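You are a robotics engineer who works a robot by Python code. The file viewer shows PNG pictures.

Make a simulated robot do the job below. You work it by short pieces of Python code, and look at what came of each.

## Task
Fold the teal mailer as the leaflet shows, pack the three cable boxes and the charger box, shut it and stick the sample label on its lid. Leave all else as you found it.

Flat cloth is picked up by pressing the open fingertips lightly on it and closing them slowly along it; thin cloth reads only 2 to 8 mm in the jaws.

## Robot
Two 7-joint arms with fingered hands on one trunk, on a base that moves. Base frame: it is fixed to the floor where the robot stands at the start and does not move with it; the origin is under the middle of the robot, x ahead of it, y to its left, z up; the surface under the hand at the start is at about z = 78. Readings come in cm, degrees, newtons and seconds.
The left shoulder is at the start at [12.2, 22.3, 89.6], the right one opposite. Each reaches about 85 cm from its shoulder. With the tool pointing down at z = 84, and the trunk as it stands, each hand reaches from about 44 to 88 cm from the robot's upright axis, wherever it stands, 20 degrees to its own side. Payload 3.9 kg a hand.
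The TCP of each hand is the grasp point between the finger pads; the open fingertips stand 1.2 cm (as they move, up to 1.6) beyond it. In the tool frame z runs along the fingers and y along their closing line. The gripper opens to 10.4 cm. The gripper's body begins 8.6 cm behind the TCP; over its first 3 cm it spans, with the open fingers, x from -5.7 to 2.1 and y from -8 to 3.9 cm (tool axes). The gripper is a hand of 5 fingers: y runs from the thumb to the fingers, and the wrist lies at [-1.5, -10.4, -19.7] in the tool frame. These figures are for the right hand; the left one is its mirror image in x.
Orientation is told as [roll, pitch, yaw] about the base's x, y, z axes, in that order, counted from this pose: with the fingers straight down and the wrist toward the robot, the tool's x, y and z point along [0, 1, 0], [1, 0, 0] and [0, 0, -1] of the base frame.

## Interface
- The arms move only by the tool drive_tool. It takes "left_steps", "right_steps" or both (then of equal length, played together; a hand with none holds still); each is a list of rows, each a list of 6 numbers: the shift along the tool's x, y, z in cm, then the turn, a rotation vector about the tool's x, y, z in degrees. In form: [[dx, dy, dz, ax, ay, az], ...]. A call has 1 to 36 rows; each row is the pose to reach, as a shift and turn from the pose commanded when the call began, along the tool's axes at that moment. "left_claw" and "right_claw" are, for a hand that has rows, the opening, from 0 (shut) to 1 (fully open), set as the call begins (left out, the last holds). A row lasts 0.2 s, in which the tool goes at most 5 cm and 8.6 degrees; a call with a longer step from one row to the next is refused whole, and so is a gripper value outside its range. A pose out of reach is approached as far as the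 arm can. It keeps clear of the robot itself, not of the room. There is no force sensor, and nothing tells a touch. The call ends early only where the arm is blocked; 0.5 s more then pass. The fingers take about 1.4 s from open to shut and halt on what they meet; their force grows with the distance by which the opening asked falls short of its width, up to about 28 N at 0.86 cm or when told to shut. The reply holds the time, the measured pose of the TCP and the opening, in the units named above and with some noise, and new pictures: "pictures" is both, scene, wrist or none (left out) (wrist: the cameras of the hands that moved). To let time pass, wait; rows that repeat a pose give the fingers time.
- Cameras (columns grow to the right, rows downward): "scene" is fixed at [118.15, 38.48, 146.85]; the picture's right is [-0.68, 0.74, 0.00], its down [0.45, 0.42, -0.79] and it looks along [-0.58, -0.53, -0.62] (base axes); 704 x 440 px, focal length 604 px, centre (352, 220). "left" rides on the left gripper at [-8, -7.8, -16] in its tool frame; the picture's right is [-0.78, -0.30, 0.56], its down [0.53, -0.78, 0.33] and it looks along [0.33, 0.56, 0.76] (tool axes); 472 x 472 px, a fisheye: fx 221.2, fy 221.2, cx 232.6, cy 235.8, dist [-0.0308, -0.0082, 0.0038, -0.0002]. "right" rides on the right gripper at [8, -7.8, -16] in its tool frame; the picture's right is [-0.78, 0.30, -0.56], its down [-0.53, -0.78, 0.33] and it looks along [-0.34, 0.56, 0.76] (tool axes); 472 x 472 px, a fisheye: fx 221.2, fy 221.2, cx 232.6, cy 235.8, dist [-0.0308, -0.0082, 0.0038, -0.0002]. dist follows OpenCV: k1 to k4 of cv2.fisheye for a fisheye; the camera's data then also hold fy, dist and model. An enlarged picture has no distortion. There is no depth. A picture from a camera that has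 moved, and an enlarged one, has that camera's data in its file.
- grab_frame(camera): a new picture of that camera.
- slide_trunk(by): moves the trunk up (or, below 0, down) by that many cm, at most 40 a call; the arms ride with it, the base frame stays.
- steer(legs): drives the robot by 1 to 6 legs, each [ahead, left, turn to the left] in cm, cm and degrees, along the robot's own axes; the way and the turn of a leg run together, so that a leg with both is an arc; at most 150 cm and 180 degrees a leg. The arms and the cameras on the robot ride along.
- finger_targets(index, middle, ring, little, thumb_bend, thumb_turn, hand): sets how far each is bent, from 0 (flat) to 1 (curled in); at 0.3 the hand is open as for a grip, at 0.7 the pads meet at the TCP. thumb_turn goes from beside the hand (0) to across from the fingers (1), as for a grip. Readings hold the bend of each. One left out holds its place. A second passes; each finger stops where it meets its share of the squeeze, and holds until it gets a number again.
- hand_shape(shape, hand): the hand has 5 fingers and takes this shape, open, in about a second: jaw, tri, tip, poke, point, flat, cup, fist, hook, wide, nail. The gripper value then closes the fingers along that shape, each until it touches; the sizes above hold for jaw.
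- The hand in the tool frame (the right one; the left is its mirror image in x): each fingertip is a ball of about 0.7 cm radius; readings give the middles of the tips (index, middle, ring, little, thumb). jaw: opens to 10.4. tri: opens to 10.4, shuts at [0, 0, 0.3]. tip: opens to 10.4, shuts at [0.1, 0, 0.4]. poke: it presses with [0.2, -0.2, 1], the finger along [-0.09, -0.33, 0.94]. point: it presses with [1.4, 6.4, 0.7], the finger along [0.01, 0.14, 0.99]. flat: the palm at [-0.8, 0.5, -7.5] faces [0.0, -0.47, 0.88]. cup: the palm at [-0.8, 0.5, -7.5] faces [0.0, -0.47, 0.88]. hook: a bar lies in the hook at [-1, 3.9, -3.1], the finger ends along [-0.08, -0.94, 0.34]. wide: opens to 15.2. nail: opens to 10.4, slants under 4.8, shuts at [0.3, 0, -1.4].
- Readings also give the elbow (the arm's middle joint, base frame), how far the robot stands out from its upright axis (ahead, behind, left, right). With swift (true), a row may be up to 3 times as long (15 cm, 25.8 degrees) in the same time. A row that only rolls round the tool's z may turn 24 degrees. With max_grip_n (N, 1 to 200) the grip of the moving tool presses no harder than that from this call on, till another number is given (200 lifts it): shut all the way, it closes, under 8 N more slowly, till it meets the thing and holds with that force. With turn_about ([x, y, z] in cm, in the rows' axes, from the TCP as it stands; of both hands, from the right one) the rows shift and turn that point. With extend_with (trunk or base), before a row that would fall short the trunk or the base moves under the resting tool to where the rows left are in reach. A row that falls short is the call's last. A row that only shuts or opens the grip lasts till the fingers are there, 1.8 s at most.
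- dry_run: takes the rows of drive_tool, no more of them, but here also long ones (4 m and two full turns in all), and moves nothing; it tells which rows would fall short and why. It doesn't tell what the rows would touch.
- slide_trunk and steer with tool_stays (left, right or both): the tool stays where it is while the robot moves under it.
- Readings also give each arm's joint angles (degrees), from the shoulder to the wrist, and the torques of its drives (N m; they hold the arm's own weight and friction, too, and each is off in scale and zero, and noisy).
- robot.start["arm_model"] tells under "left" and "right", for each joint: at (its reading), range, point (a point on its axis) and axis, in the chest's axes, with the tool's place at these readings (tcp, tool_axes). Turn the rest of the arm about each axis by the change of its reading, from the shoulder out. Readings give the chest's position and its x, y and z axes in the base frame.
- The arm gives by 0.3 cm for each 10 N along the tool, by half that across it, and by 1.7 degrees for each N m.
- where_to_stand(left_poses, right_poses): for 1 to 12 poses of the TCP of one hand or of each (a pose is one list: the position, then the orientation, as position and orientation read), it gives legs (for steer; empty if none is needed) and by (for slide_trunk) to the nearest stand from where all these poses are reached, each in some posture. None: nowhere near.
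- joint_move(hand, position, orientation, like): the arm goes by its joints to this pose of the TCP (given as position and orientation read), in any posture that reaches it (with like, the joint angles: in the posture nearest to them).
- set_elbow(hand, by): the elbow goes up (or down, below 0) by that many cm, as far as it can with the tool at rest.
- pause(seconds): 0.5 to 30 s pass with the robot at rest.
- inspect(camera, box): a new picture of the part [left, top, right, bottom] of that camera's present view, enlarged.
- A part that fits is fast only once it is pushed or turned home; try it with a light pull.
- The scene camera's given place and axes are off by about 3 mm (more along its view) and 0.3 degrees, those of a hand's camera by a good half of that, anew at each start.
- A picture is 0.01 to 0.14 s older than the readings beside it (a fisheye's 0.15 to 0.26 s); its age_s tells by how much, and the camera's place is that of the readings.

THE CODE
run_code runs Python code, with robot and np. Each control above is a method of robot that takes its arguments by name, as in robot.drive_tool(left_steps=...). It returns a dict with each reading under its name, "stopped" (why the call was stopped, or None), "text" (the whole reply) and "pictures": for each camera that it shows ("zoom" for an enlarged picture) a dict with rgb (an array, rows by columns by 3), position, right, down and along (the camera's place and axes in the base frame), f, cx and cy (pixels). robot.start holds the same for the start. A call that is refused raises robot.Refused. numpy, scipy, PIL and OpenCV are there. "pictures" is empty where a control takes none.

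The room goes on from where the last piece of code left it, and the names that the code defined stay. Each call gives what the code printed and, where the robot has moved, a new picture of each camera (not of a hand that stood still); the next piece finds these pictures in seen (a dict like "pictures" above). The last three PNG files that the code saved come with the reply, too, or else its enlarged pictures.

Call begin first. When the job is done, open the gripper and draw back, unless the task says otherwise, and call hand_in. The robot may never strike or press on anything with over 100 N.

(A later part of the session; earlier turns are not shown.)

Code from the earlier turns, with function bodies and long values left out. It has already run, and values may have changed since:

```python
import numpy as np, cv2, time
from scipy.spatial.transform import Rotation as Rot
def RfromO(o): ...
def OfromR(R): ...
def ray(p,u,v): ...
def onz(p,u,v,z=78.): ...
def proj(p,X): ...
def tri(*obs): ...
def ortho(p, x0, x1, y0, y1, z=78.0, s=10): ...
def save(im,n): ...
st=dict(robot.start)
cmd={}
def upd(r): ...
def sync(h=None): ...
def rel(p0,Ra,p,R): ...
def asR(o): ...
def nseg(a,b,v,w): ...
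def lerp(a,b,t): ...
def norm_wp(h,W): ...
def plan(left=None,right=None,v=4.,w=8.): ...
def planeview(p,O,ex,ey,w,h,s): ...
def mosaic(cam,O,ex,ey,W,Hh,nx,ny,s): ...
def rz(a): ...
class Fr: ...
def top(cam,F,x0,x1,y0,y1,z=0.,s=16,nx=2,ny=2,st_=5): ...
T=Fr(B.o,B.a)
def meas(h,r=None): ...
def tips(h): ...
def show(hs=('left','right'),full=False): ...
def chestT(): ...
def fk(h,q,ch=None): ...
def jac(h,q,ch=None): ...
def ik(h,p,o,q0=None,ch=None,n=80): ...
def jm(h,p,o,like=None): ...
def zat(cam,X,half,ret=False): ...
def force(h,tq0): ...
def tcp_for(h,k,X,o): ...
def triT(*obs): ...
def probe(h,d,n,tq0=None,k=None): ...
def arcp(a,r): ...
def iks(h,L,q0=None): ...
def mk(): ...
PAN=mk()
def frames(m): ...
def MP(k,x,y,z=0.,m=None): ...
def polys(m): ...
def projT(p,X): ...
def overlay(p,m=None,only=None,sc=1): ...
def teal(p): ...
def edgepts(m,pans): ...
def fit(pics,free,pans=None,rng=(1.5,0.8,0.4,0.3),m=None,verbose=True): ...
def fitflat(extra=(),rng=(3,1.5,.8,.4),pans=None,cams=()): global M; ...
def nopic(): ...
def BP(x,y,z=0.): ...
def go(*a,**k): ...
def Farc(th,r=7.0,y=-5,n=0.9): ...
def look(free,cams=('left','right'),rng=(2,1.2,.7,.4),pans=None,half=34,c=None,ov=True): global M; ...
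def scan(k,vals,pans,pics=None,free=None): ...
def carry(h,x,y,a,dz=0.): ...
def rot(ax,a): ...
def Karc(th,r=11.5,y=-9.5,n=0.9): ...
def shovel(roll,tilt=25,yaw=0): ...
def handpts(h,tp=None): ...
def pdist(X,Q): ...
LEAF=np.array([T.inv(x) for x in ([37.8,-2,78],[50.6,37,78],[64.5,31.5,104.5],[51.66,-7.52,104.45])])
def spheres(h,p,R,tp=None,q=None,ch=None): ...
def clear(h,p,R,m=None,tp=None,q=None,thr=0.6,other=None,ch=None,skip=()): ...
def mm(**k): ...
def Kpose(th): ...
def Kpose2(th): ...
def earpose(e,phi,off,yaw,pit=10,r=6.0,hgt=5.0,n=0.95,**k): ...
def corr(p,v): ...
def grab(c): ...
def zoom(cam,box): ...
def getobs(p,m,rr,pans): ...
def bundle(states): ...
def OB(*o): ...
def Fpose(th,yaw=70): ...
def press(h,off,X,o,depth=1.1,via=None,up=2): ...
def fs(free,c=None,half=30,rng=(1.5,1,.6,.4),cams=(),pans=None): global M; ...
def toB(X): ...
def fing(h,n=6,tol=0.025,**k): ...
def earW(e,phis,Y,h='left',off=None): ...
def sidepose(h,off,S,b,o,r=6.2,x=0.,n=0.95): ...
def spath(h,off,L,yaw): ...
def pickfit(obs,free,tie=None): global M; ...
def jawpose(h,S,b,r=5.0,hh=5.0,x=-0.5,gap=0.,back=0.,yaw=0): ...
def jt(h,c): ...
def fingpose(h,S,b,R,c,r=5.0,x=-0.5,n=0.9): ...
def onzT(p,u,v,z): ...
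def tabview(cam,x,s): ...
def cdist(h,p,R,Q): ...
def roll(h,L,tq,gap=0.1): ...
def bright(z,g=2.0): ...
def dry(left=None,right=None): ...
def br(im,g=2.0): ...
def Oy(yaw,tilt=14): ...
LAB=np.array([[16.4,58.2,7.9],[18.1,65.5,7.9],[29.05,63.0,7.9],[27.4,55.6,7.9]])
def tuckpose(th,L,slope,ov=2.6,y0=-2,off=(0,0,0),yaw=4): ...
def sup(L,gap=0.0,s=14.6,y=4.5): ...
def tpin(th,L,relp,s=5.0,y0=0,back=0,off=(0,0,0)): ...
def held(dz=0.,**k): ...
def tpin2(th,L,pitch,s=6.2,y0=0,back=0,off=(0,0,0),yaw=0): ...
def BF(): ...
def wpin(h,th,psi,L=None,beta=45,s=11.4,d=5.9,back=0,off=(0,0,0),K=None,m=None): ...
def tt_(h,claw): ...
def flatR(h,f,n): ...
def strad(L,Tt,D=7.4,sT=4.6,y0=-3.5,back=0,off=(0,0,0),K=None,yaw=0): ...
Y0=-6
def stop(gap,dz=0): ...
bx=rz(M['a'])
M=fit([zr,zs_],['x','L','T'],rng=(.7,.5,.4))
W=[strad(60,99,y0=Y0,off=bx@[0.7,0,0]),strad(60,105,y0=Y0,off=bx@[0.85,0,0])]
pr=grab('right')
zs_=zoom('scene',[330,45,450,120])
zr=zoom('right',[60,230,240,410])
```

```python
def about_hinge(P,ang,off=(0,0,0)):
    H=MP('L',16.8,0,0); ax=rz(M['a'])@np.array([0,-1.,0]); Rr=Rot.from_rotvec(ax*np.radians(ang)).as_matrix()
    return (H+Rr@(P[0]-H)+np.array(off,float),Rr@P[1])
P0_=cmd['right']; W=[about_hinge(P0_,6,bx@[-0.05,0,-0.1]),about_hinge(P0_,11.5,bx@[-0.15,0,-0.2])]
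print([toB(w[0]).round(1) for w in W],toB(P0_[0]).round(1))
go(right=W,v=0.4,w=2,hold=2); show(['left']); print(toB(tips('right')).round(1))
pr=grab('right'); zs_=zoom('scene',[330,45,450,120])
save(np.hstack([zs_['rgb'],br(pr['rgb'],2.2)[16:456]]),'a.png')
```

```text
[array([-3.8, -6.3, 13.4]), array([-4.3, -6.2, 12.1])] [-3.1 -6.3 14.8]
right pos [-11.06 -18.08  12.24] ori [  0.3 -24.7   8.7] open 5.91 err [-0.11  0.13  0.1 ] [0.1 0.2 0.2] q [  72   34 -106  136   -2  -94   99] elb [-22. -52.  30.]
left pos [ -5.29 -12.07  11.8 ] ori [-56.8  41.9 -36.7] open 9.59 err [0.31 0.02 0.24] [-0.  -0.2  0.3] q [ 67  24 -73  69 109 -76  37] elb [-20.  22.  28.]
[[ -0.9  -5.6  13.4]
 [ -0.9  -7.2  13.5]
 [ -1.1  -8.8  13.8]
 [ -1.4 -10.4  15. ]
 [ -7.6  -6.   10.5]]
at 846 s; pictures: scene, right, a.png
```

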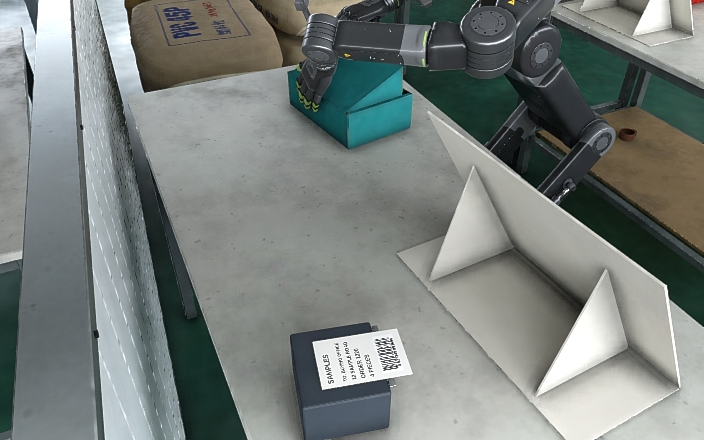

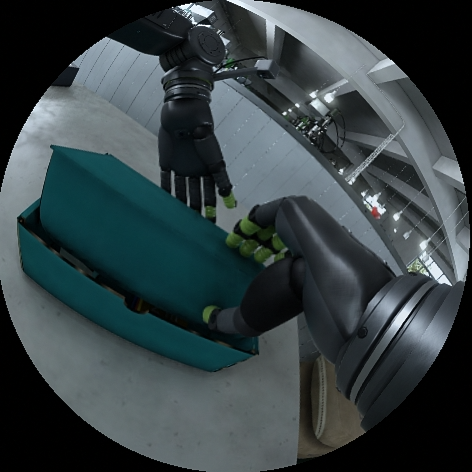

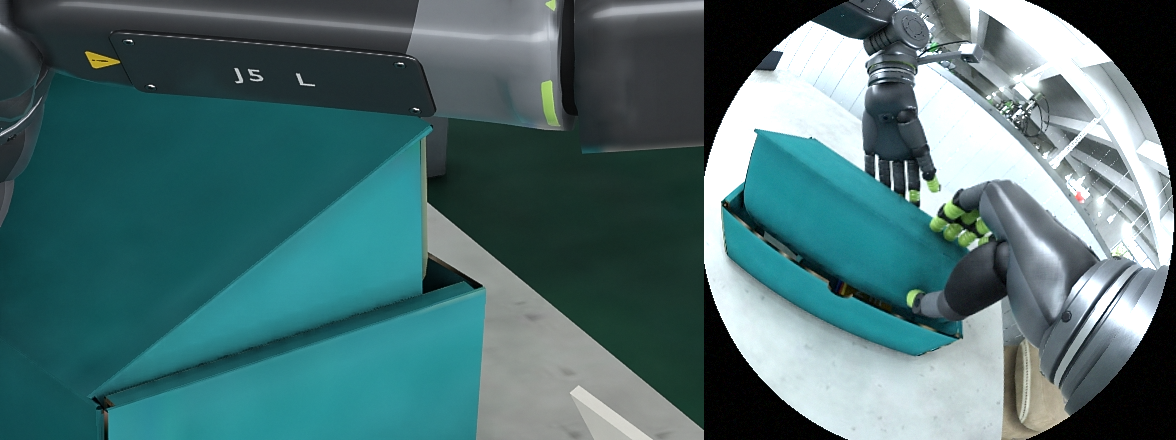

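```python
go(right=[about_hinge(P0_,14.8,bx@[-0.2,0,-0.25])],v=0.3,w=2,hold=2); print(toB(tips('right')).round(1))
pr=grab('right'); zs_=zoom('scene',[330,45,450,120])
save(np.hstack([zs_['rgb'],br(pr['rgb'],2.2)[16:456]]),'a.png')
```

```text
right pos [-11.2  -18.27  11.5 ] ori [  0.2 -28.3   8.8] open 6.02 err [-0.   -0.02  0.14] [-0.  -0.2  0.3] q [  71   34 -109  136   -9  -95  101] elb [-22. -52.  29.]
[[ -1.2  -5.7  12.9]
 [ -1.2  -7.4  13. ]
 [ -1.3  -9.   13.3]
 [ -1.8 -10.6  14.4]
 [ -7.7  -6.2   9.4]]
at 848 s; pictures: scene, right, left, a.png
```

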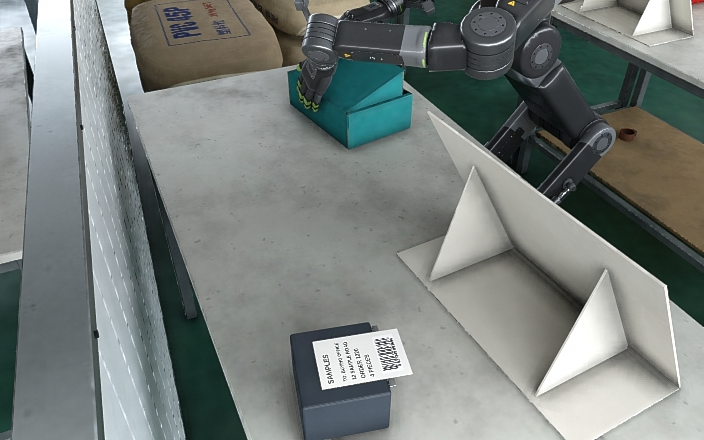

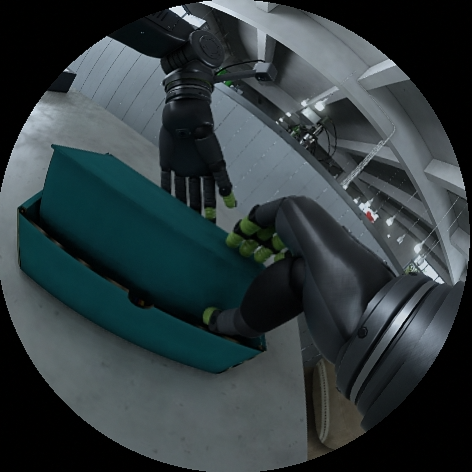

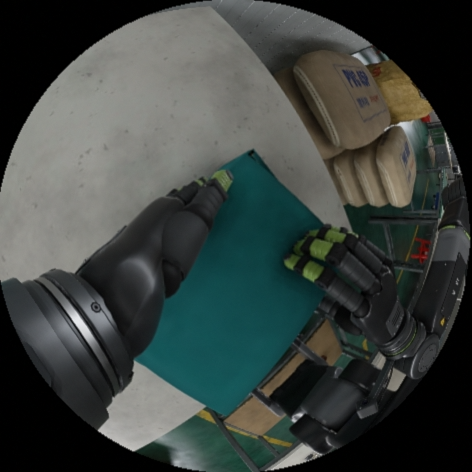

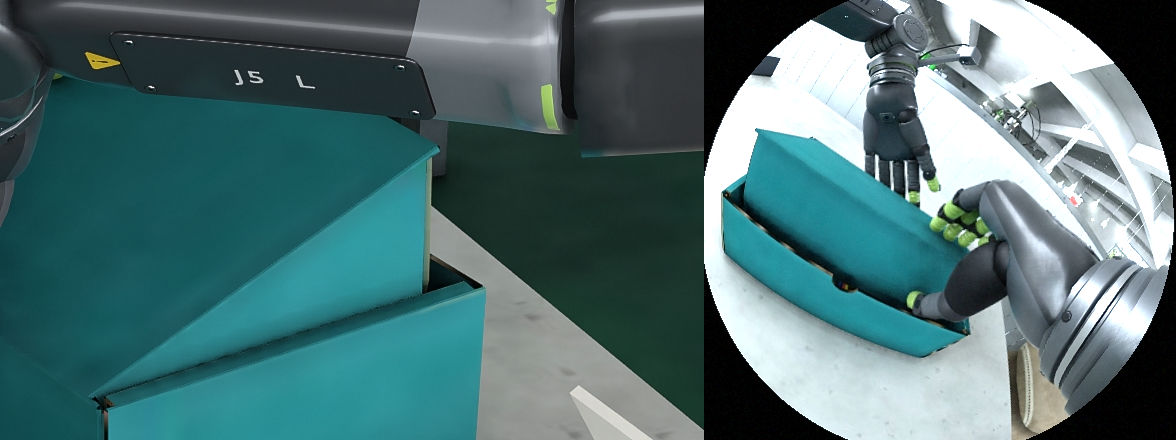

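```python
k=np.array(st['right_fingertips'][1]); X0=cmd['right'][0]+cmd['right'][1]@k; print(toB(X0))
def fp(X,pitch): R=asR(OB(0,pitch,0)); return (np.array(X)-R@k,R)
W=[fp(X0+[0,0,-0.1],-10),fp(X0+[0,0,-0.3],5),fp(X0+[0,0,-0.8],14)]
W2=[fp(BP(-1.8,-7.3,10.8),14),fp(BP(-2.1,-7.3,9.5),14)]
for p,o in W+W2: clear('right',p,o,thr=-5,other=('left',*cmd['left']))
if dry(right=W+W2):
    go(right=W,v=1.0,w=4); go(right=W2,v=0.4,hold=3); print(toB(tips('right')).round(1)); show(['left'])
    pr=grab('right'); zs_=zoom('scene',[330,45,450,120])
    save(np.hstack([zs_['rgb'],br(pr['rgb'],2.2)[16:456]]),'a.png')
```

```text
[-1.15 -7.37 12.82]
[-11.5 -18.3  12.4] q [ 73  36 -93 134  22 -90  89]  
[-11.4 -18.3  13.2] q [ 83  34 -93 126  47 -85  85]  
[-11.3 -18.3  13.2] q [ 86  33 -93 120  60 -83  80]  
[-12.  -18.4  12. ] q [ 84  33 -93 121  57 -83  81]  
[-12.3 -18.4  10.7] q [ 82  33 -94 121  55 -82  81]  
every row is in reach
right pos [-11.31 -18.2   13.31] ori [ 0.2 13.7  9.6] open 5.73 err [-0.01  0.12  0.08] [ 0.2 -0.3  0.1] q [ 82  33 -90 120  58 -85  79] elb [-20. -51.  36.]
right pos [-12.09 -18.38  10.86] ori [ 0.3 13.5  9.7] open 5.97 err [0.17 0.03 0.15] [ 0.4 -0.4  0.2] q [ 79  33 -92 121  53 -84  81] elb [-20. -51.  34.]
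[[ -2.   -5.6   9.6]
 [ -1.9  -7.3   9.6]
 [ -1.9  -8.9   9.9]
 [ -1.4 -10.5  11.1]
 [ -9.3  -6.2  11.5]]
left pos [ -5.57 -12.13  11.74] ori [-57.1  42.2 -37.3] open 9.62 err [ 0.02 -0.03  0.18] [-0.   0.1 -0.1] q [ 67  24 -73  68 109 -76  36] elb [-20.  22.  28.]
at 853 s; pictures: scene, right, left, a.png
```

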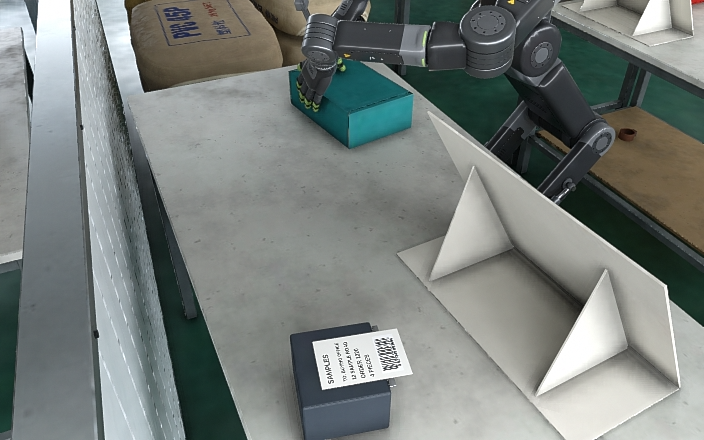

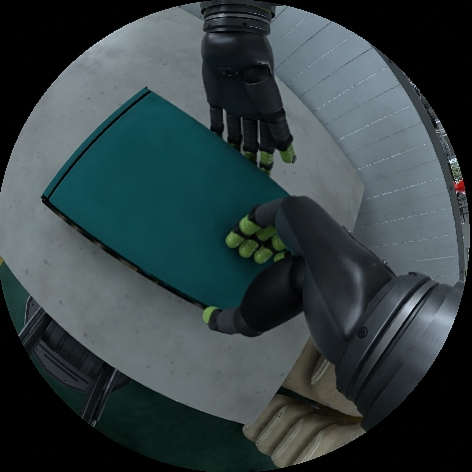

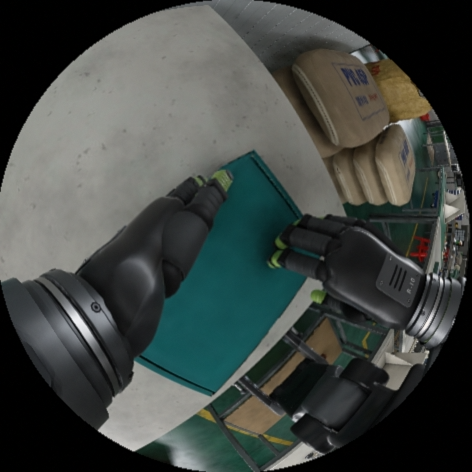

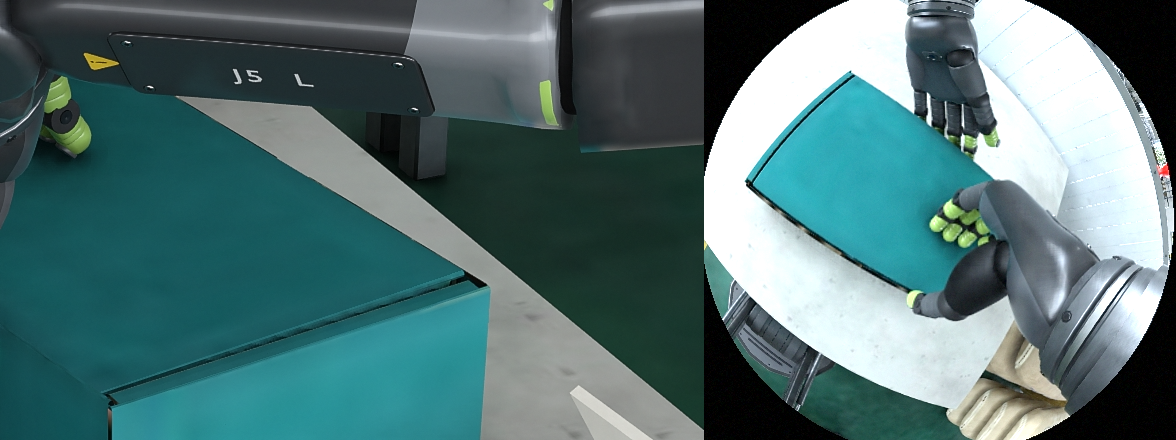

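```python
go(right=[fp(BP(-2.2,-7.3,8.85),14)],v=0.2,hold=4); print(toB(tips('right')).round(2))
z1=zoom('scene',[330,65,430,130])
go(right=[fp(BP(-2.2,-7.3,10),14)],v=0.3,hold=2); go(right=[fp(BP(-2.2,-7.3,13),14)],v=1,hold=2)
upd(robot.pause(seconds=3))
z2=zoom('scene',[330,65,430,130]); save(np.hstack([z1['rgb'],z2['rgb']]),'a.png')
```

```text
right pos [-12.12 -18.4   10.4 ] ori [ 0.2 13.3  9.7] open 6.03 err [0.23 0.02 0.34] [ 0.3 -0.7  0.2] q [ 79  33 -92 121  52 -84  81] elb [-20. -51.  34.]
[[ -2.13  -5.57   9.15]
 [ -1.94  -7.29   9.14]
 [ -1.89  -8.94   9.42]
 [ -1.39 -10.53  10.65]
 [ -9.3   -6.26  10.98]]
right pos [-12.37 -18.47  11.22] ori [ 0.2 13.9  9.6] open 6.08 err [-0.02 -0.05  0.01] [ 0.2 -0.1  0.1] q [ 81  33 -92 122  55 -84  81] elb [-20. -51.  34.]
right pos [-12.37 -18.43  14.17] ori [ 0.2 14.   9.6] open 6.08 err [-0.02 -0.01 -0.04] [0.2 0.  0.1] q [ 84  33 -89 122  59 -87  80] elb [-20. -51.  36.]
at 860 s; pictures: scene, right, a.png
```

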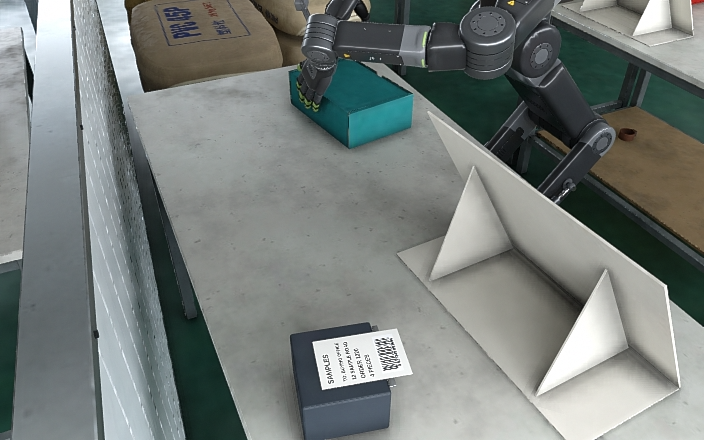

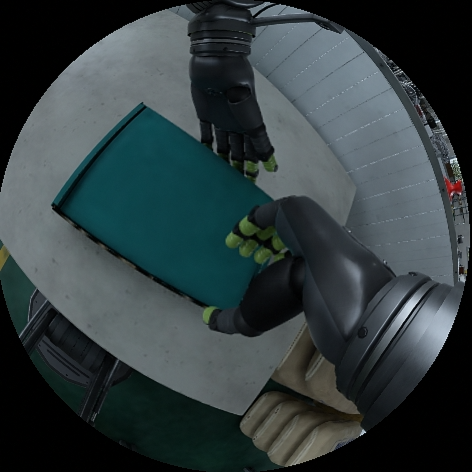

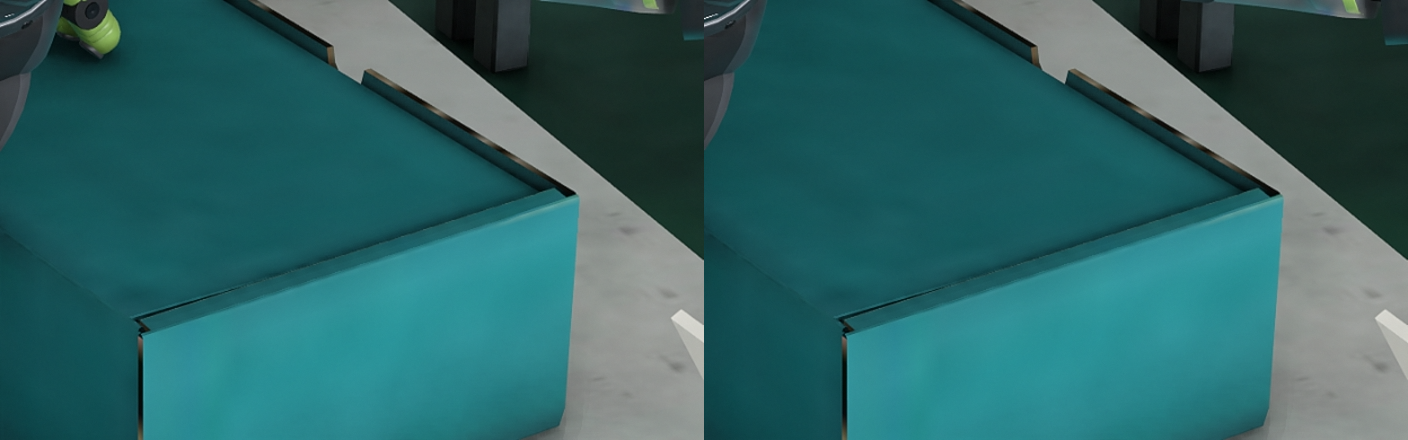

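```python
go(left=[(cmd['left'][0]+bx@[2,0,1],cmd['left'][1]),(cmd['left'][0]+bx@[2,4,11],cmd['left'][1])],v=2)
go(left=[((-8,14,25),[0,-15,-50])],right=[((-14,-32,22),[0,-5,40])],v=3)
M.update(K=88,L=94,T=86,wL=89,wR=89,x=-8.1,y=-11.7,a=8.9)
pics=look(['x','y','a'],c=[-8,-12,5],rng=(1.2,.7,.4),half=24,pans=['base','F','K','SL','SR','sL','sR'])
zg=zoom('scene',[380,100,560,300]); save(zg['rgb'],'b.png')
```

```text
left pos [-4.15 -7.87 22.7 ] ori [-57.   42.2 -37.3] open 9.62 err [ 0.07 -0.03  0.14] [ 0.1  0.1 -0.1] q [ 76  29 -68  71 114 -86  41] elb [-20.  24.  33.]
left pos [-8.15 13.99 25.24] ori [  0.2 -14.9 -49.9] open 9.62 err [-0.15 -0.01  0.24] [ 0.2 -0.1  0.2] q [ 60  82 -53 118 105 -47 -21] elb [-42.  42.  38.]
right pos [-14.11 -31.93  22.03] ori [ 0.  -5.  39.9] open 6.08 err [-0.11  0.07  0.03] [ 0.   0.  -0.1] q [ 85  77 -81 138  74 -54  26] elb [-39. -66.  39.]
{'x': -7.96, 'y': -11.47, 'a': 9.6} n [57, 40, 28] med 0.09
at 865 s; pictures: scene, right, left, a.png, b.png
```

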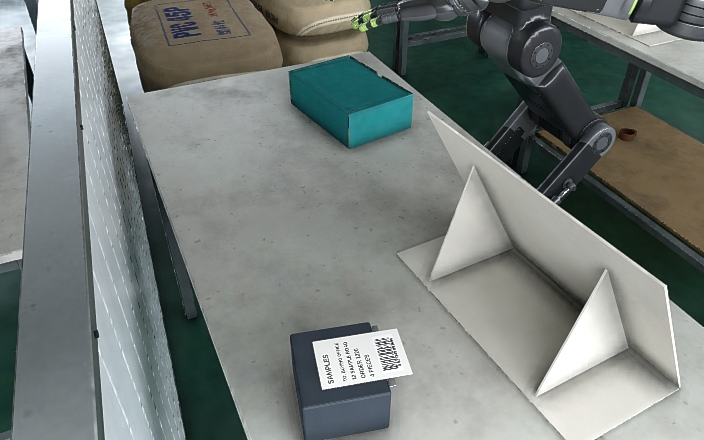

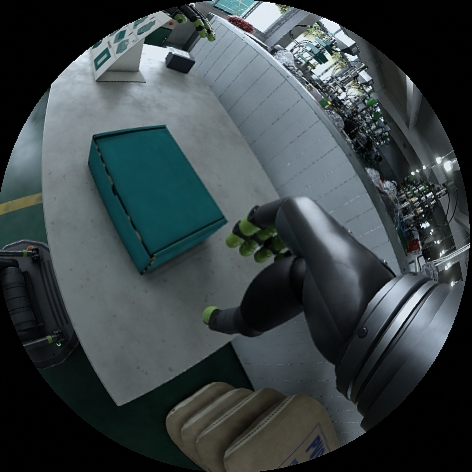

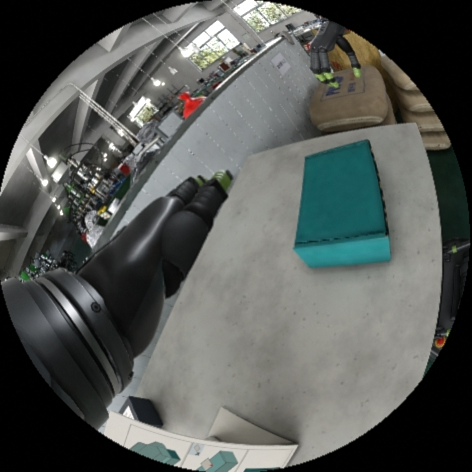

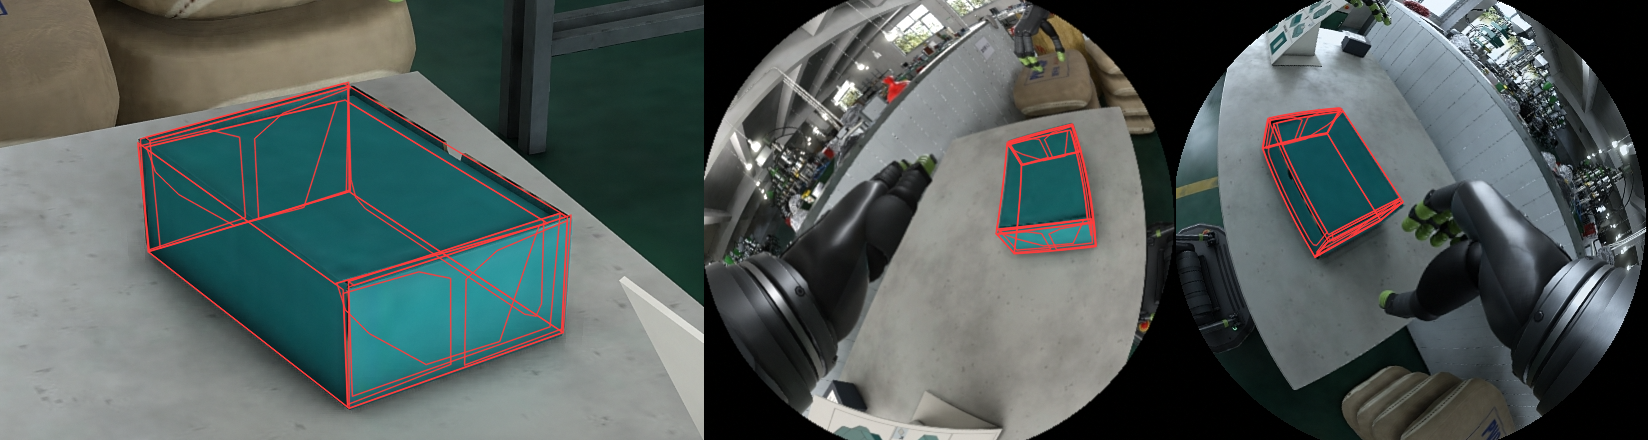

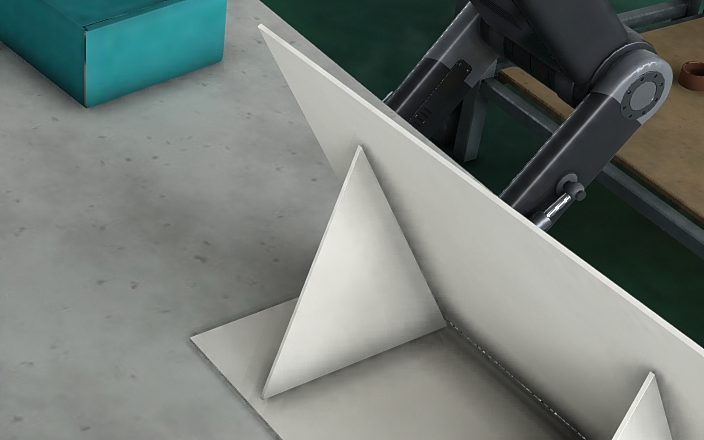

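```python
gr=onzT(zg,266,398,0.3); gf=onzT(zg,446,323,0.3); pc=onzT(zg,190,338,0.3); print(gr.round(1),gf.round(1),pc.round(1))
for z_ in (14,16,18,20,22): print(z_,onzT(zg,360,146,z_).round(1))
ul=(LAB[2]+LAB[3]-LAB[0]-LAB[1]); ul/=np.linalg.norm(ul); vl=np.cross([0,0,1],ul); aL=np.degrees(np.arctan2(ul[1],ul[0])); print(aL)
def lpin(pitch=-62,dyaw=0,u=1.05,v=1.7,z=0,back=0):
    R=asR([0,pitch,90+aL+dyaw]); X=LAB[0]+ul*u+vl*v+[0,0,z]
    return (X-R[:,2]*0.35-vl*back,R)
for pit in (-55,-62,-70):
    p,R=lpin(pit); print(pit,'cam',(p+R@[8.3,-8.5,-17]).round(1),'wrist',(p+R@[-1.5,-10.4,-19.7]).round(1))
cp,cR=chestT()
for c_ in [(-42,46,40),(-42,46,32),(-42,40,32),(-40,52,32)]:
    q,e,pts=ik('right',*lpin(),q0=[70,30,-80,60,100,-20,-70],ch=(np.array(c_,float),cR)); print(c_,q.round(0),round(e,1),pts[3].round(0))
```

```text
[ 3.1 45.5  0.3] [-14.1  44.1   0.3] [ 5.1 37.3  0.3]
14 [-8.9 36.8 14. ]
16 [-7.  39.3 16. ]
18 [-5.  41.8 18. ]
20 [-3.1 44.3 20. ]
22 [-1.2 46.8 22. ]
-13.080374588447745
-55 cam [ 5.4 42.9 10.9] wrist [14.2 37.5 10.9]
-62 cam [ 5.4 42.7  8.5] wrist [14.2 37.3  8.1]
-70 cam [ 5.4 42.8  5.8] wrist [14.2 37.5  5. ]
(-42, 46, 40) [  50.  -12.   -6.   21.  105.  -69. -115.] 0.0 [-13.  31.  20.]
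(-42, 46, 32) [ 45.  -6. -20.  49. 109. -58. -94.] 0.0 [-15.  28.   9.]
(-42, 40, 32) [  49.  -12.  -22.   39.  112.  -54. -100.] 0.0 [-14.  25.  12.]
(-40, 52, 32) [ 38.   1. -17.  62. 108. -61. -88.] 0.0 [-15.  30.   7.]
at 865 s; pictures: none, as the robot has not moved
```

```python
WL=[((-2,22,33),[0,-20,-20]),((2,29,40),[0,-30,0])]; WR=[((-8,-34,26),[0,-15,50])]
for p,o in WL: clear('left',p,o,thr=3)
if dry(left=WL,right=WR):
    go(left=WL,right=WR,v=3.5)
    upd(robot.hand_shape(shape='tip',hand='right'))
    r=upd(robot.steer(legs=[[0,45,0]])); sync(); print(r['stopped'],chestT()[0])
    r=upd(robot.steer(legs=[[7.5,0,0],[0,0,28]])); sync(); print(r['stopped'],chestT()[0],T.inv([*st['robot x, y, heading'][:2],78]),st['robot x, y, heading'][2]+23.1); show()
    print([l for l in r['text'].split('\n') if not l.startswith(('time','left_','right_','trunk travel','robot x','chest '))])
```

```text
[-2 22 33] q [ 68  82 -49 114  82 -51  14]  
[ 2 29 40] q [ 71  81 -45 110  63 -56  32]  
Traceback (most recent call last):
  File "code207", line 3, in <module>
    if dry(left=WL,right=WR):
       ~~~^^^^^^^^^^^^^^^^^^
  File "code123", line 8, in dry
    r=robot.dry_run(**a); t=r['text'].split('\n')[0]; print(t); return 'every row' in t
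Refused: give rows for one hand, or as many for the one as for the other
at 865 s; pictures: none, as the robot has not moved
```

```python
WL=[((-2,22,33),[0,-20,-20]),((2,29,40),[0,-30,0])]; WR=[((-11,-33,24),[0,-10,45]),((-8,-34,26),[0,-15,50])]
if dry(left=WL,right=WR):
    go(left=WL,right=WR,v=3.5)
    upd(robot.hand_shape(shape='tip',hand='right'))
    r=upd(robot.steer(legs=[[0,45,0]])); sync(); print(r['stopped'],chestT()[0])
    r=upd(robot.steer(legs=[[7.5,0,0],[0,0,28]])); sync(); print(r['stopped'],chestT()[0],T.inv([*st['robot x, y, heading'][:2],78]),st['robot x, y, heading'][2]+23.1); show()
    print([l for l in r['text'].split('\n') if not l.startswith(('time','left_','right_','trunk travel','robot x','chest '))])
```

```text
every row is in reach
left pos [ 1.82 28.96 40.12] ori [ -0.  -30.1  -0.2] open 9.62 err [-0.18 -0.04  0.12] [-0.  -0.1 -0.2] q [ 71  82 -44 110  64 -55  32] elb [-42.  42.  39.]
right pos [ -8.17 -33.95  26.08] ori [  0.1 -15.2  50. ] open 6.08 err [-0.17  0.05  0.08] [ 0.2 -0.1  0. ] q [ 85  78 -77 123  97 -44  -7] elb [-39. -66.  39.]
None [-52.34  32.32  40.2 ]
None [-44.6   31.45  40.17] [-43.29  32.18   0.  ] 28.200000000000003
left pos [-16.51  93.55  40.08] ori [ -0.2 -30.1  28. ] open 9.62 err [0. 0. 0.] [0. 0. 0.] q [ 71  82 -44 110  64 -55  32] elb [-61.  84.  39.]
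right pos [ 4.33 33.28 26.13] ori [ -0.1 -15.3  78. ] open 9.69 err [0. 0. 0.] [0. 0. 0.] q [ 85  78 -77 123  97 -44  -7] elb [ -8. -10.  40.]
['stands out: [61.3, 37.0, 61.3, 60.9]']
at 875 s; pictures: scene, right, left
```

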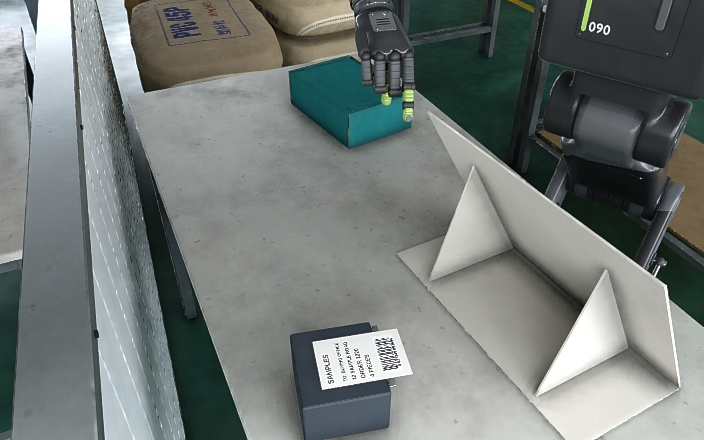

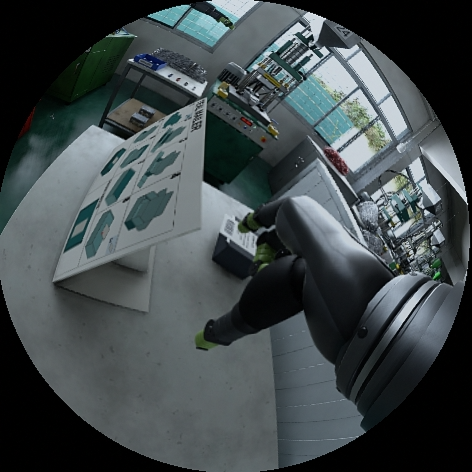

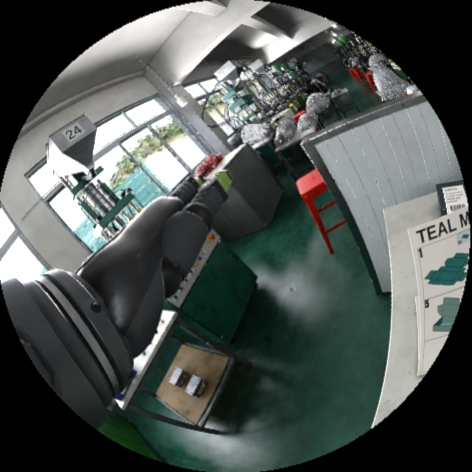

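```python
GUS=np.array([[3.1,45.5,0.3],[-14.1,44.1,0.3],[-2.7,44.9,20.4]])
def LP(u,v,z): return np.r_[(LAB[0]+ul*u+vl*v)[:2],z]
DTOP=np.array([LP(3.3,-2.1,7.8),LP(14,-2.1,7.8),LP(14,9.6,7.8),LP(3.3,9.6,7.8)])
DSIDE=np.array([LP(3.3,-2.1,7.8),LP(14,-2.1,7.8),LP(14,-2.1,0),LP(3.3,-2.1,0)])
DFR=np.array([LP(3.3,-2.1,7.8),LP(3.3,9.6,7.8),LP(3.3,9.6,0),LP(3.3,-2.1,0)])
BAR=np.array([LP(2.45,-1.4,7.6),LP(3.3,-1.4,7.6),LP(3.3,8.9,7.6),LP(2.45,8.9,7.6)])
def clear2(p,R,tp,q=None):
    nm,X,r,qq,e=spheres('right',np.array(p,float),asR(R),tp,q,None); out=[]
    tab=np.array([[-29,-44,0],[39,-44,0],[39,80,0],[-29,80,0.]])
    for k,Q in dict(leaf=LEAF,gus=GUS,dtop=DTOP,dside=DSIDE,dfr=DFR,bar=BAR,table=tab,lid=polys(M)['L']).items():
        d=pdist(X,Q)-r; i=d.argmin()
        if d[i]<(6 if k in('leaf','gus','table','lid') else 2.5): out.append(f'{k}:{nm[i]}{d[i]:+.1f}')
    print(np.round(p,1),qq.round(0).astype(int),f'IKERR{e:.1f}' if e>0.3 else '','elb',X[-1].round(0),' '.join(out)); return qq
W=[((13,33,25),[0,-20,77]),((16,43,16),[0,-45,77]),lpin(-60,back=7,z=1),lpin(-60,back=4.5)]
q_=None
for p,o in W+[lpin(-60)]: q_=clear2(p,o,tt_('right',0.25),q_)
ok=dry(right=W+[lpin(-60)])
```

```text
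[13 33 25] [ 74  73 -69 105 109 -42 -28]  elb [-7. -8. 37.] 
[16 43 16] [ 32  45 -31  90 116 -31 -64]  elb [-8. -0. 21.] 
[16.2 52.5  9.1] [ 28  10  -5  65 110 -49 -96]  elb [-14.  16.  12.] table:wrist+5.7
[16.7 54.9  8.1] [  31    4    0   57  105  -52 -100]  elb [-14.  20.  13.] gus:cam+5.5 dtop:idxT+2.1 dside:idxT+2.2 dfr:idxT+2.1 bar:idxT+1.7 table:wrist+4.7
[17.7 59.3  8.1] [  38   -1    3   46  103  -52 -105]  elb [-12.  24.  15.] leaf:fore+4.2 gus:cam+3.0 dtop:thT+2.0 dside:th+1.4 dfr:th+1.4 bar:thT+1.2 table:wrist+4.7
every row is in reach
at 877 s; pictures: scene
```

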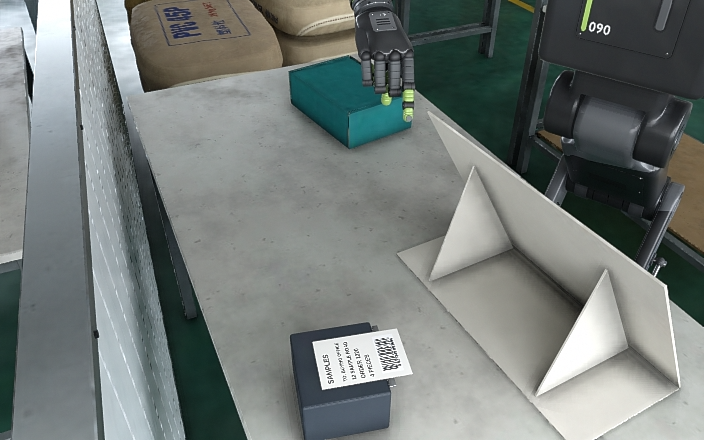

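```python
go(right=W[:1],v=3,rc=0.3); go(right=W[1:2],v=3); go(right=W[2:3],v=2,hold=1)
clear2(*cmd['right'],None); print(st['right_fingertips'])
zs_=zoom('scene',[300,280,460,380]); zr=zoom('right',[170,190,310,330]); save(np.hstack([zs_['rgb'],zr['rgb'][16:456]]),'a.png')
```

```text
right pos [13.16 32.97 24.84] ori [  0.1 -20.   77.2] open 4.72 err [ 0.16 -0.03 -0.16] [0.  0.1 0.2] q [ 79  74 -75 105 111 -40 -28] elb [-6. -8. 38.]
right pos [15.94 43.09 15.84] ori [  0.2 -45.   76.8] open 3.06 err [-0.06  0.09 -0.16] [ 0.   0.1 -0.1] q [ 42  53 -50  90 140 -22 -79] elb [-6. -2. 25.]
right pos [16.14 52.68  8.97] ori [  0.1 -60.   77. ] open 3.06 err [-0.01  0.17 -0.11] [0.  0.  0.2] q [  31   22  -28   65  140  -38 -108] elb [-10.  11.  14.]
[16.2 52.5  9.1] [ 28  11  -7  64 113 -48 -97]  elb [-14.  16.  12.] table:wrist+5.7
[[-0.02, 2.22, 0.41], [-0.96, -0.38, -4.75], [-2.47, -0.7, -5.58], [-3.71, -0.81, -6.05], [-0.04, -2.32, 0.17]]
at 884 s; pictures: scene, right, a.png
```

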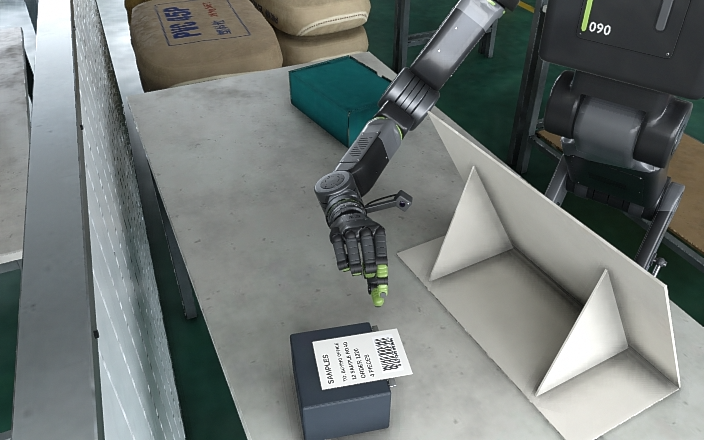

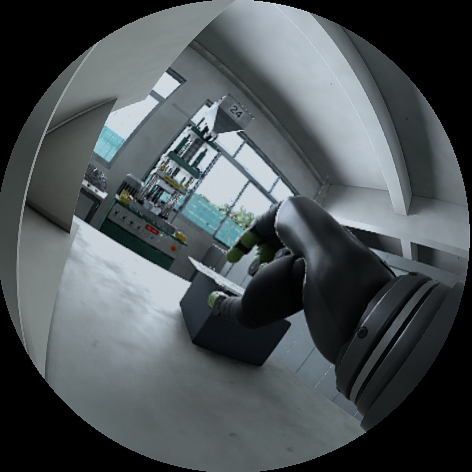

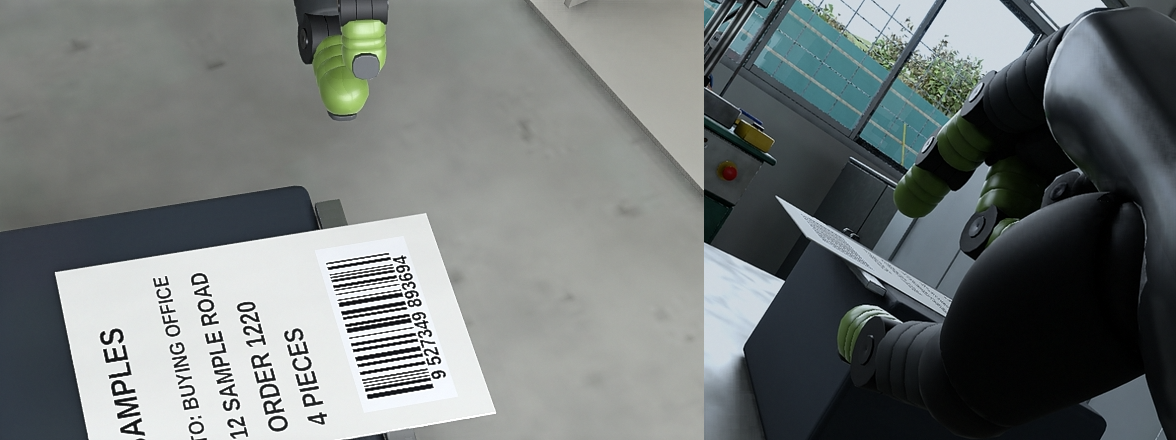

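```python
a=triT((zs_,426,214),(zr,99,252)); b=triT((zs_,496,412),(zr,72,212)); print(a,b,LAB[:2])
tp_=tips('right'); print(tp_[[0,4]].round(2), projT(zs_,tp_[[0,4]]).round(0), projT(zr,tp_[[0,4]]).round(0))
print(triT((zs_,364,56),(zr,215,211)),triT((zs_,343,93),(zr,158,346)))
print(triT((zs_,339,200),(zr,178,311)))
```

```text
(array([16.29, 57.93,  7.61]), [0.05, 0.05]) (array([18.03, 65.25,  7.66]), [0.14, 0.14]) [[16.4 58.2  7.9]
 [18.1 65.5  7.9]]
[[16.49 54.1  10.69]
 [15.95 51.68  6.88]] [[365.  62.]
 [342.  92.]] [[202. 212.]
 [157. 350.]]
(array([16.61, 53.96, 10.9 ]), [0.15, 0.15]) (array([15.98, 51.79,  6.96]), [0.01, 0.01])
(array([18.59, 55.86,  7.37]), [0.42, 0.42])
at 884 s; pictures: none, as the robot has not moved
```

```python
LAB=LAB+[-0.1,-0.25,-0.25]
go(right=[lpin(-61,back=4.5,u=1.05,v=1.8),lpin(-61,u=1.05,v=1.8)],v=1.0,hold=2)
clear2(*cmd['right'],None); print(tips('right')[[0,4]].round(2))
zs_=zoom('scene',[300,290,460,390]); zr=zoom('right',[150,190,300,340]); save(np.hstack([zs_['rgb'],br(zr['rgb'],1.5)[16:456]]),'a.png')
```

```text
right pos [17.65 59.34  7.78] ori [ -0.3 -60.8  77.2] open 3.06 err [-0.01  0.17 -0.04] [-0.2 -0.1  0. ] q [  40   10  -26   46  138  -42 -116] elb [-9. 19. 16.]
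[17.7 59.2  7.8] [  38    2   -4   45  113  -50 -109]  elb [-12.  23.  15.] leaf:fore+5.2 gus:cam+2.9 dtop:midT+1.8 dside:th+1.5 dfr:thT+1.5 bar:thT+1.6 table:wrist+4.1
[[17.99 60.74  9.52]
 [17.47 58.37  5.67]]
at 886 s; pictures: scene, right, a.png
```

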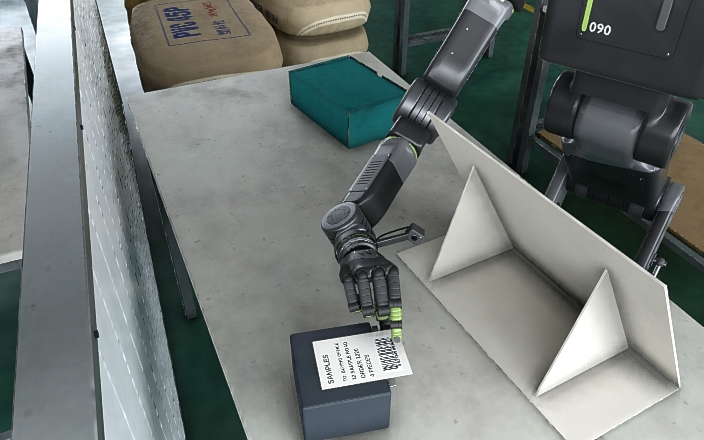

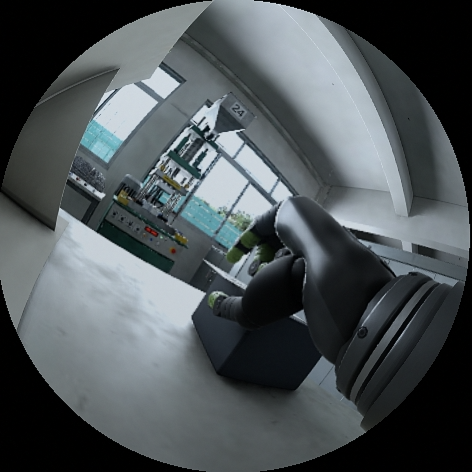

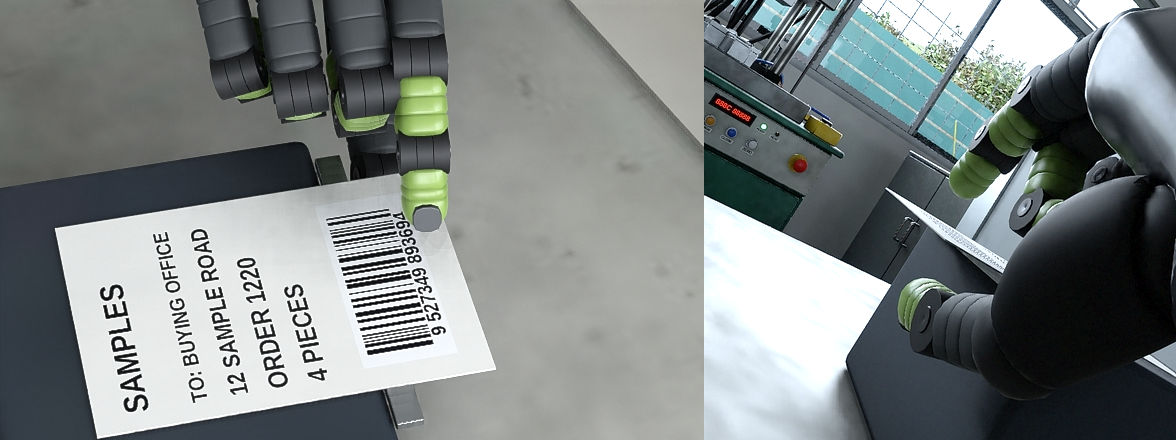

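```python
go(right=[(cmd['right'][0]+[0.03,0.15,0.05],cmd['right'][1])],hold=1,quiet=True)
go(right=[cmd['right']],rc=0,hold=6,max_grip_n=14); print(st['right_fingertips'], tips('right')[[0,4]].round(2))
zs_=zoom('scene',[280,300,440,400]); zr=zoom('right',[150,190,300,340]); save(np.hstack([zs_['rgb'],br(zr['rgb'],1.5)[16:456]]),'a.png')
```

```text
right pos [17.61 59.54  7.81] ori [ -0.2 -60.8  77.2] open 0.01 err [-0.09  0.22 -0.06] [-0.2 -0.1  0.1] q [  40   10  -26   45  138  -42 -116] elb [-9. 20. 16.]
[[0.3, -0.46, 0.02], [-0.9, -0.33, -5.72], [-2.52, -0.65, -6.53], [-3.76, -0.55, -7.0], [-0.74, 0.42, -0.3]] [[17.27 59.41  7.4 ]
 [18.31 59.32  8.32]]
at 889 s; pictures: scene, right, a.png
```

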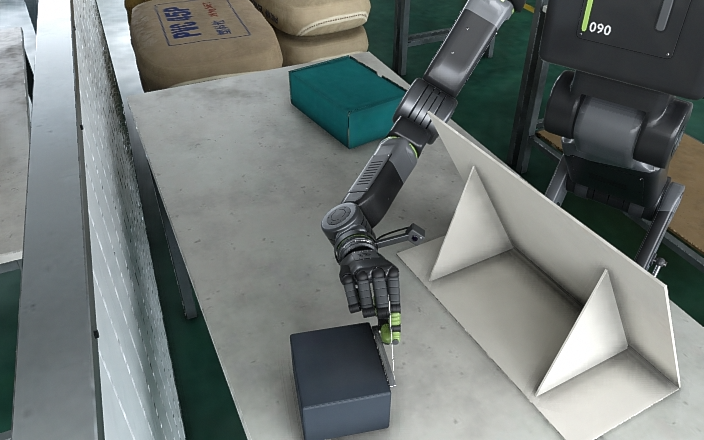

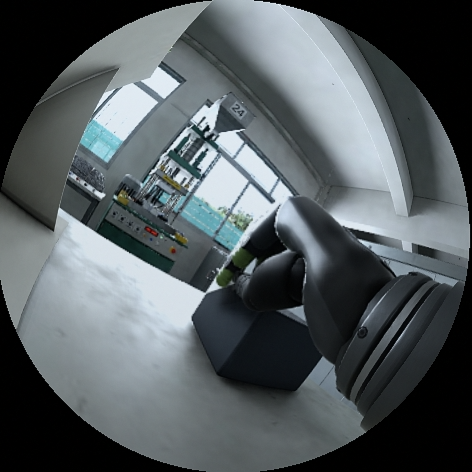

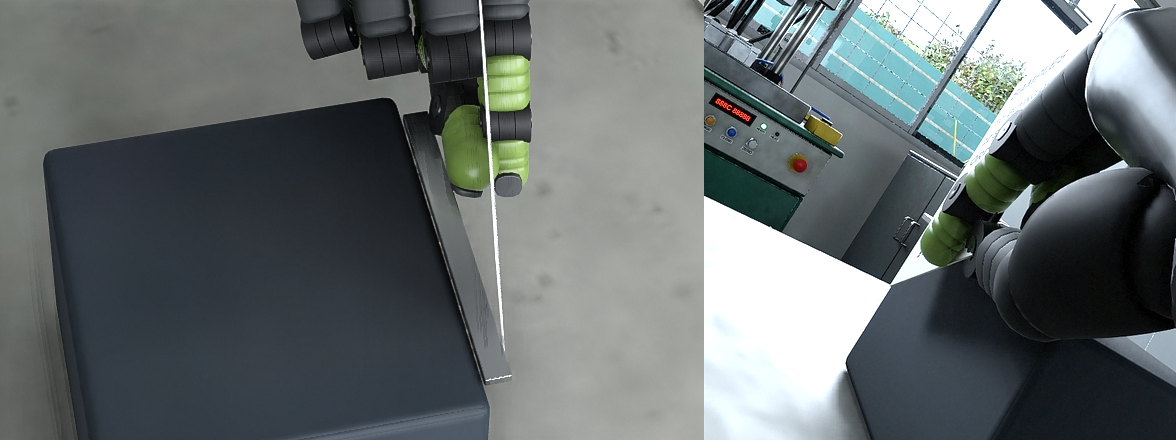

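```python
zs_=zoom('scene',[290,260,490,400]); zr=zoom('right',[190,170,330,310]); zl=grab('left'); save(np.hstack([zs_['rgb'],zr['rgb'][16:456]]),'a.png')
WL=[((-8,86,42),[0,-10,-30]),((6,80,38),[0,-10,-60])]
for p,o in WL: clear('left',p,o,thr=8)
ok=dry(left=WL)
```

```text
[-8 86 42] q [ 96  47 -53  62 105 -90 -38]  
[ 6 80 38] q [ 99  18 -52  22 101 -97 -74] IKERR 3.1 
left hand would fall short: row 2 (row 2: the arm is stretched; short by 5.2 cm and 10.0 degrees; no clear posture reaches the last pose from here; it does with the base 10.0 cm ahead and 0.0 to the left; it does with the tool turned by [4.0, -29.0, 5.0] degrees about the base axes; with extend_with the robot looks for a place from which the rows are in reach)
at 889 s; pictures: scene, a.png
```

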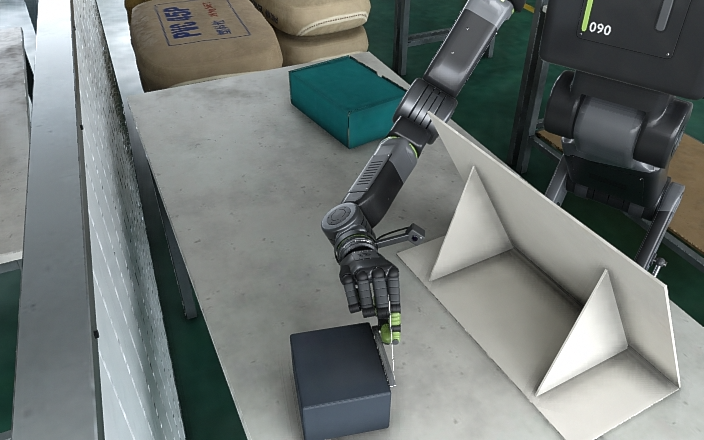

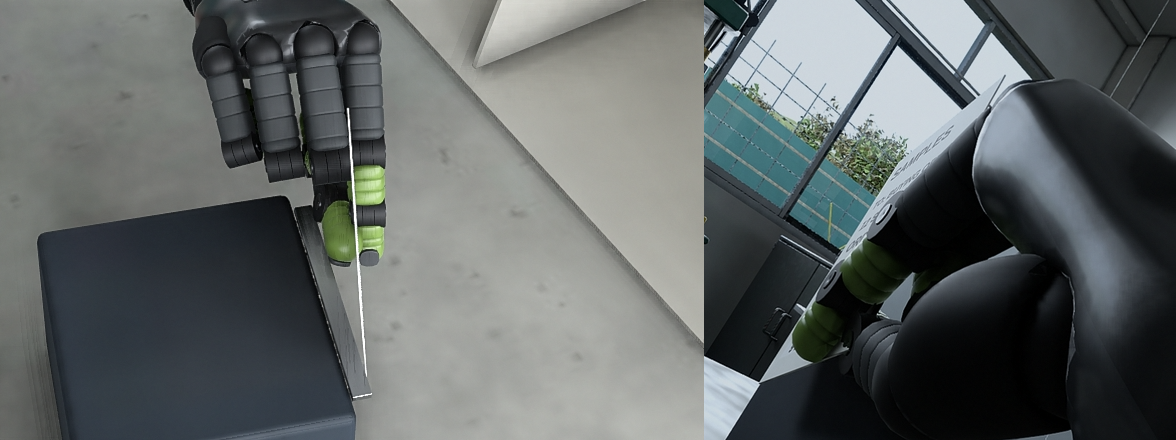

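```python
WL=[((-8,80,42),[0,-20,-10]),((2,66,42),[0,-25,-20])]
for p,o in WL: clear('left',p,o,thr=8)
if dry(left=WL):
    go(left=WL,v=3,hold=2)
    zl=zat('left',(18,61,12),14); save(zl['rgb'],'a.png')
```

```text
[-8 80 42] q [ 84  58 -47  96  91 -70  -2]  
[ 2 66 42] q [ 85  38 -51  95  81 -64   5]  
every row is in reach
left pos [ 2.05 65.84 41.82] ori [ -0.1 -25.1 -19.9] open 9.62 err [ 0.05 -0.16 -0.18] [-0.1 -0.1  0.1] q [ 84  38 -50  96  81 -64   5] elb [-37.  82.  38.]
at 893 s; pictures: scene, left, a.png
```

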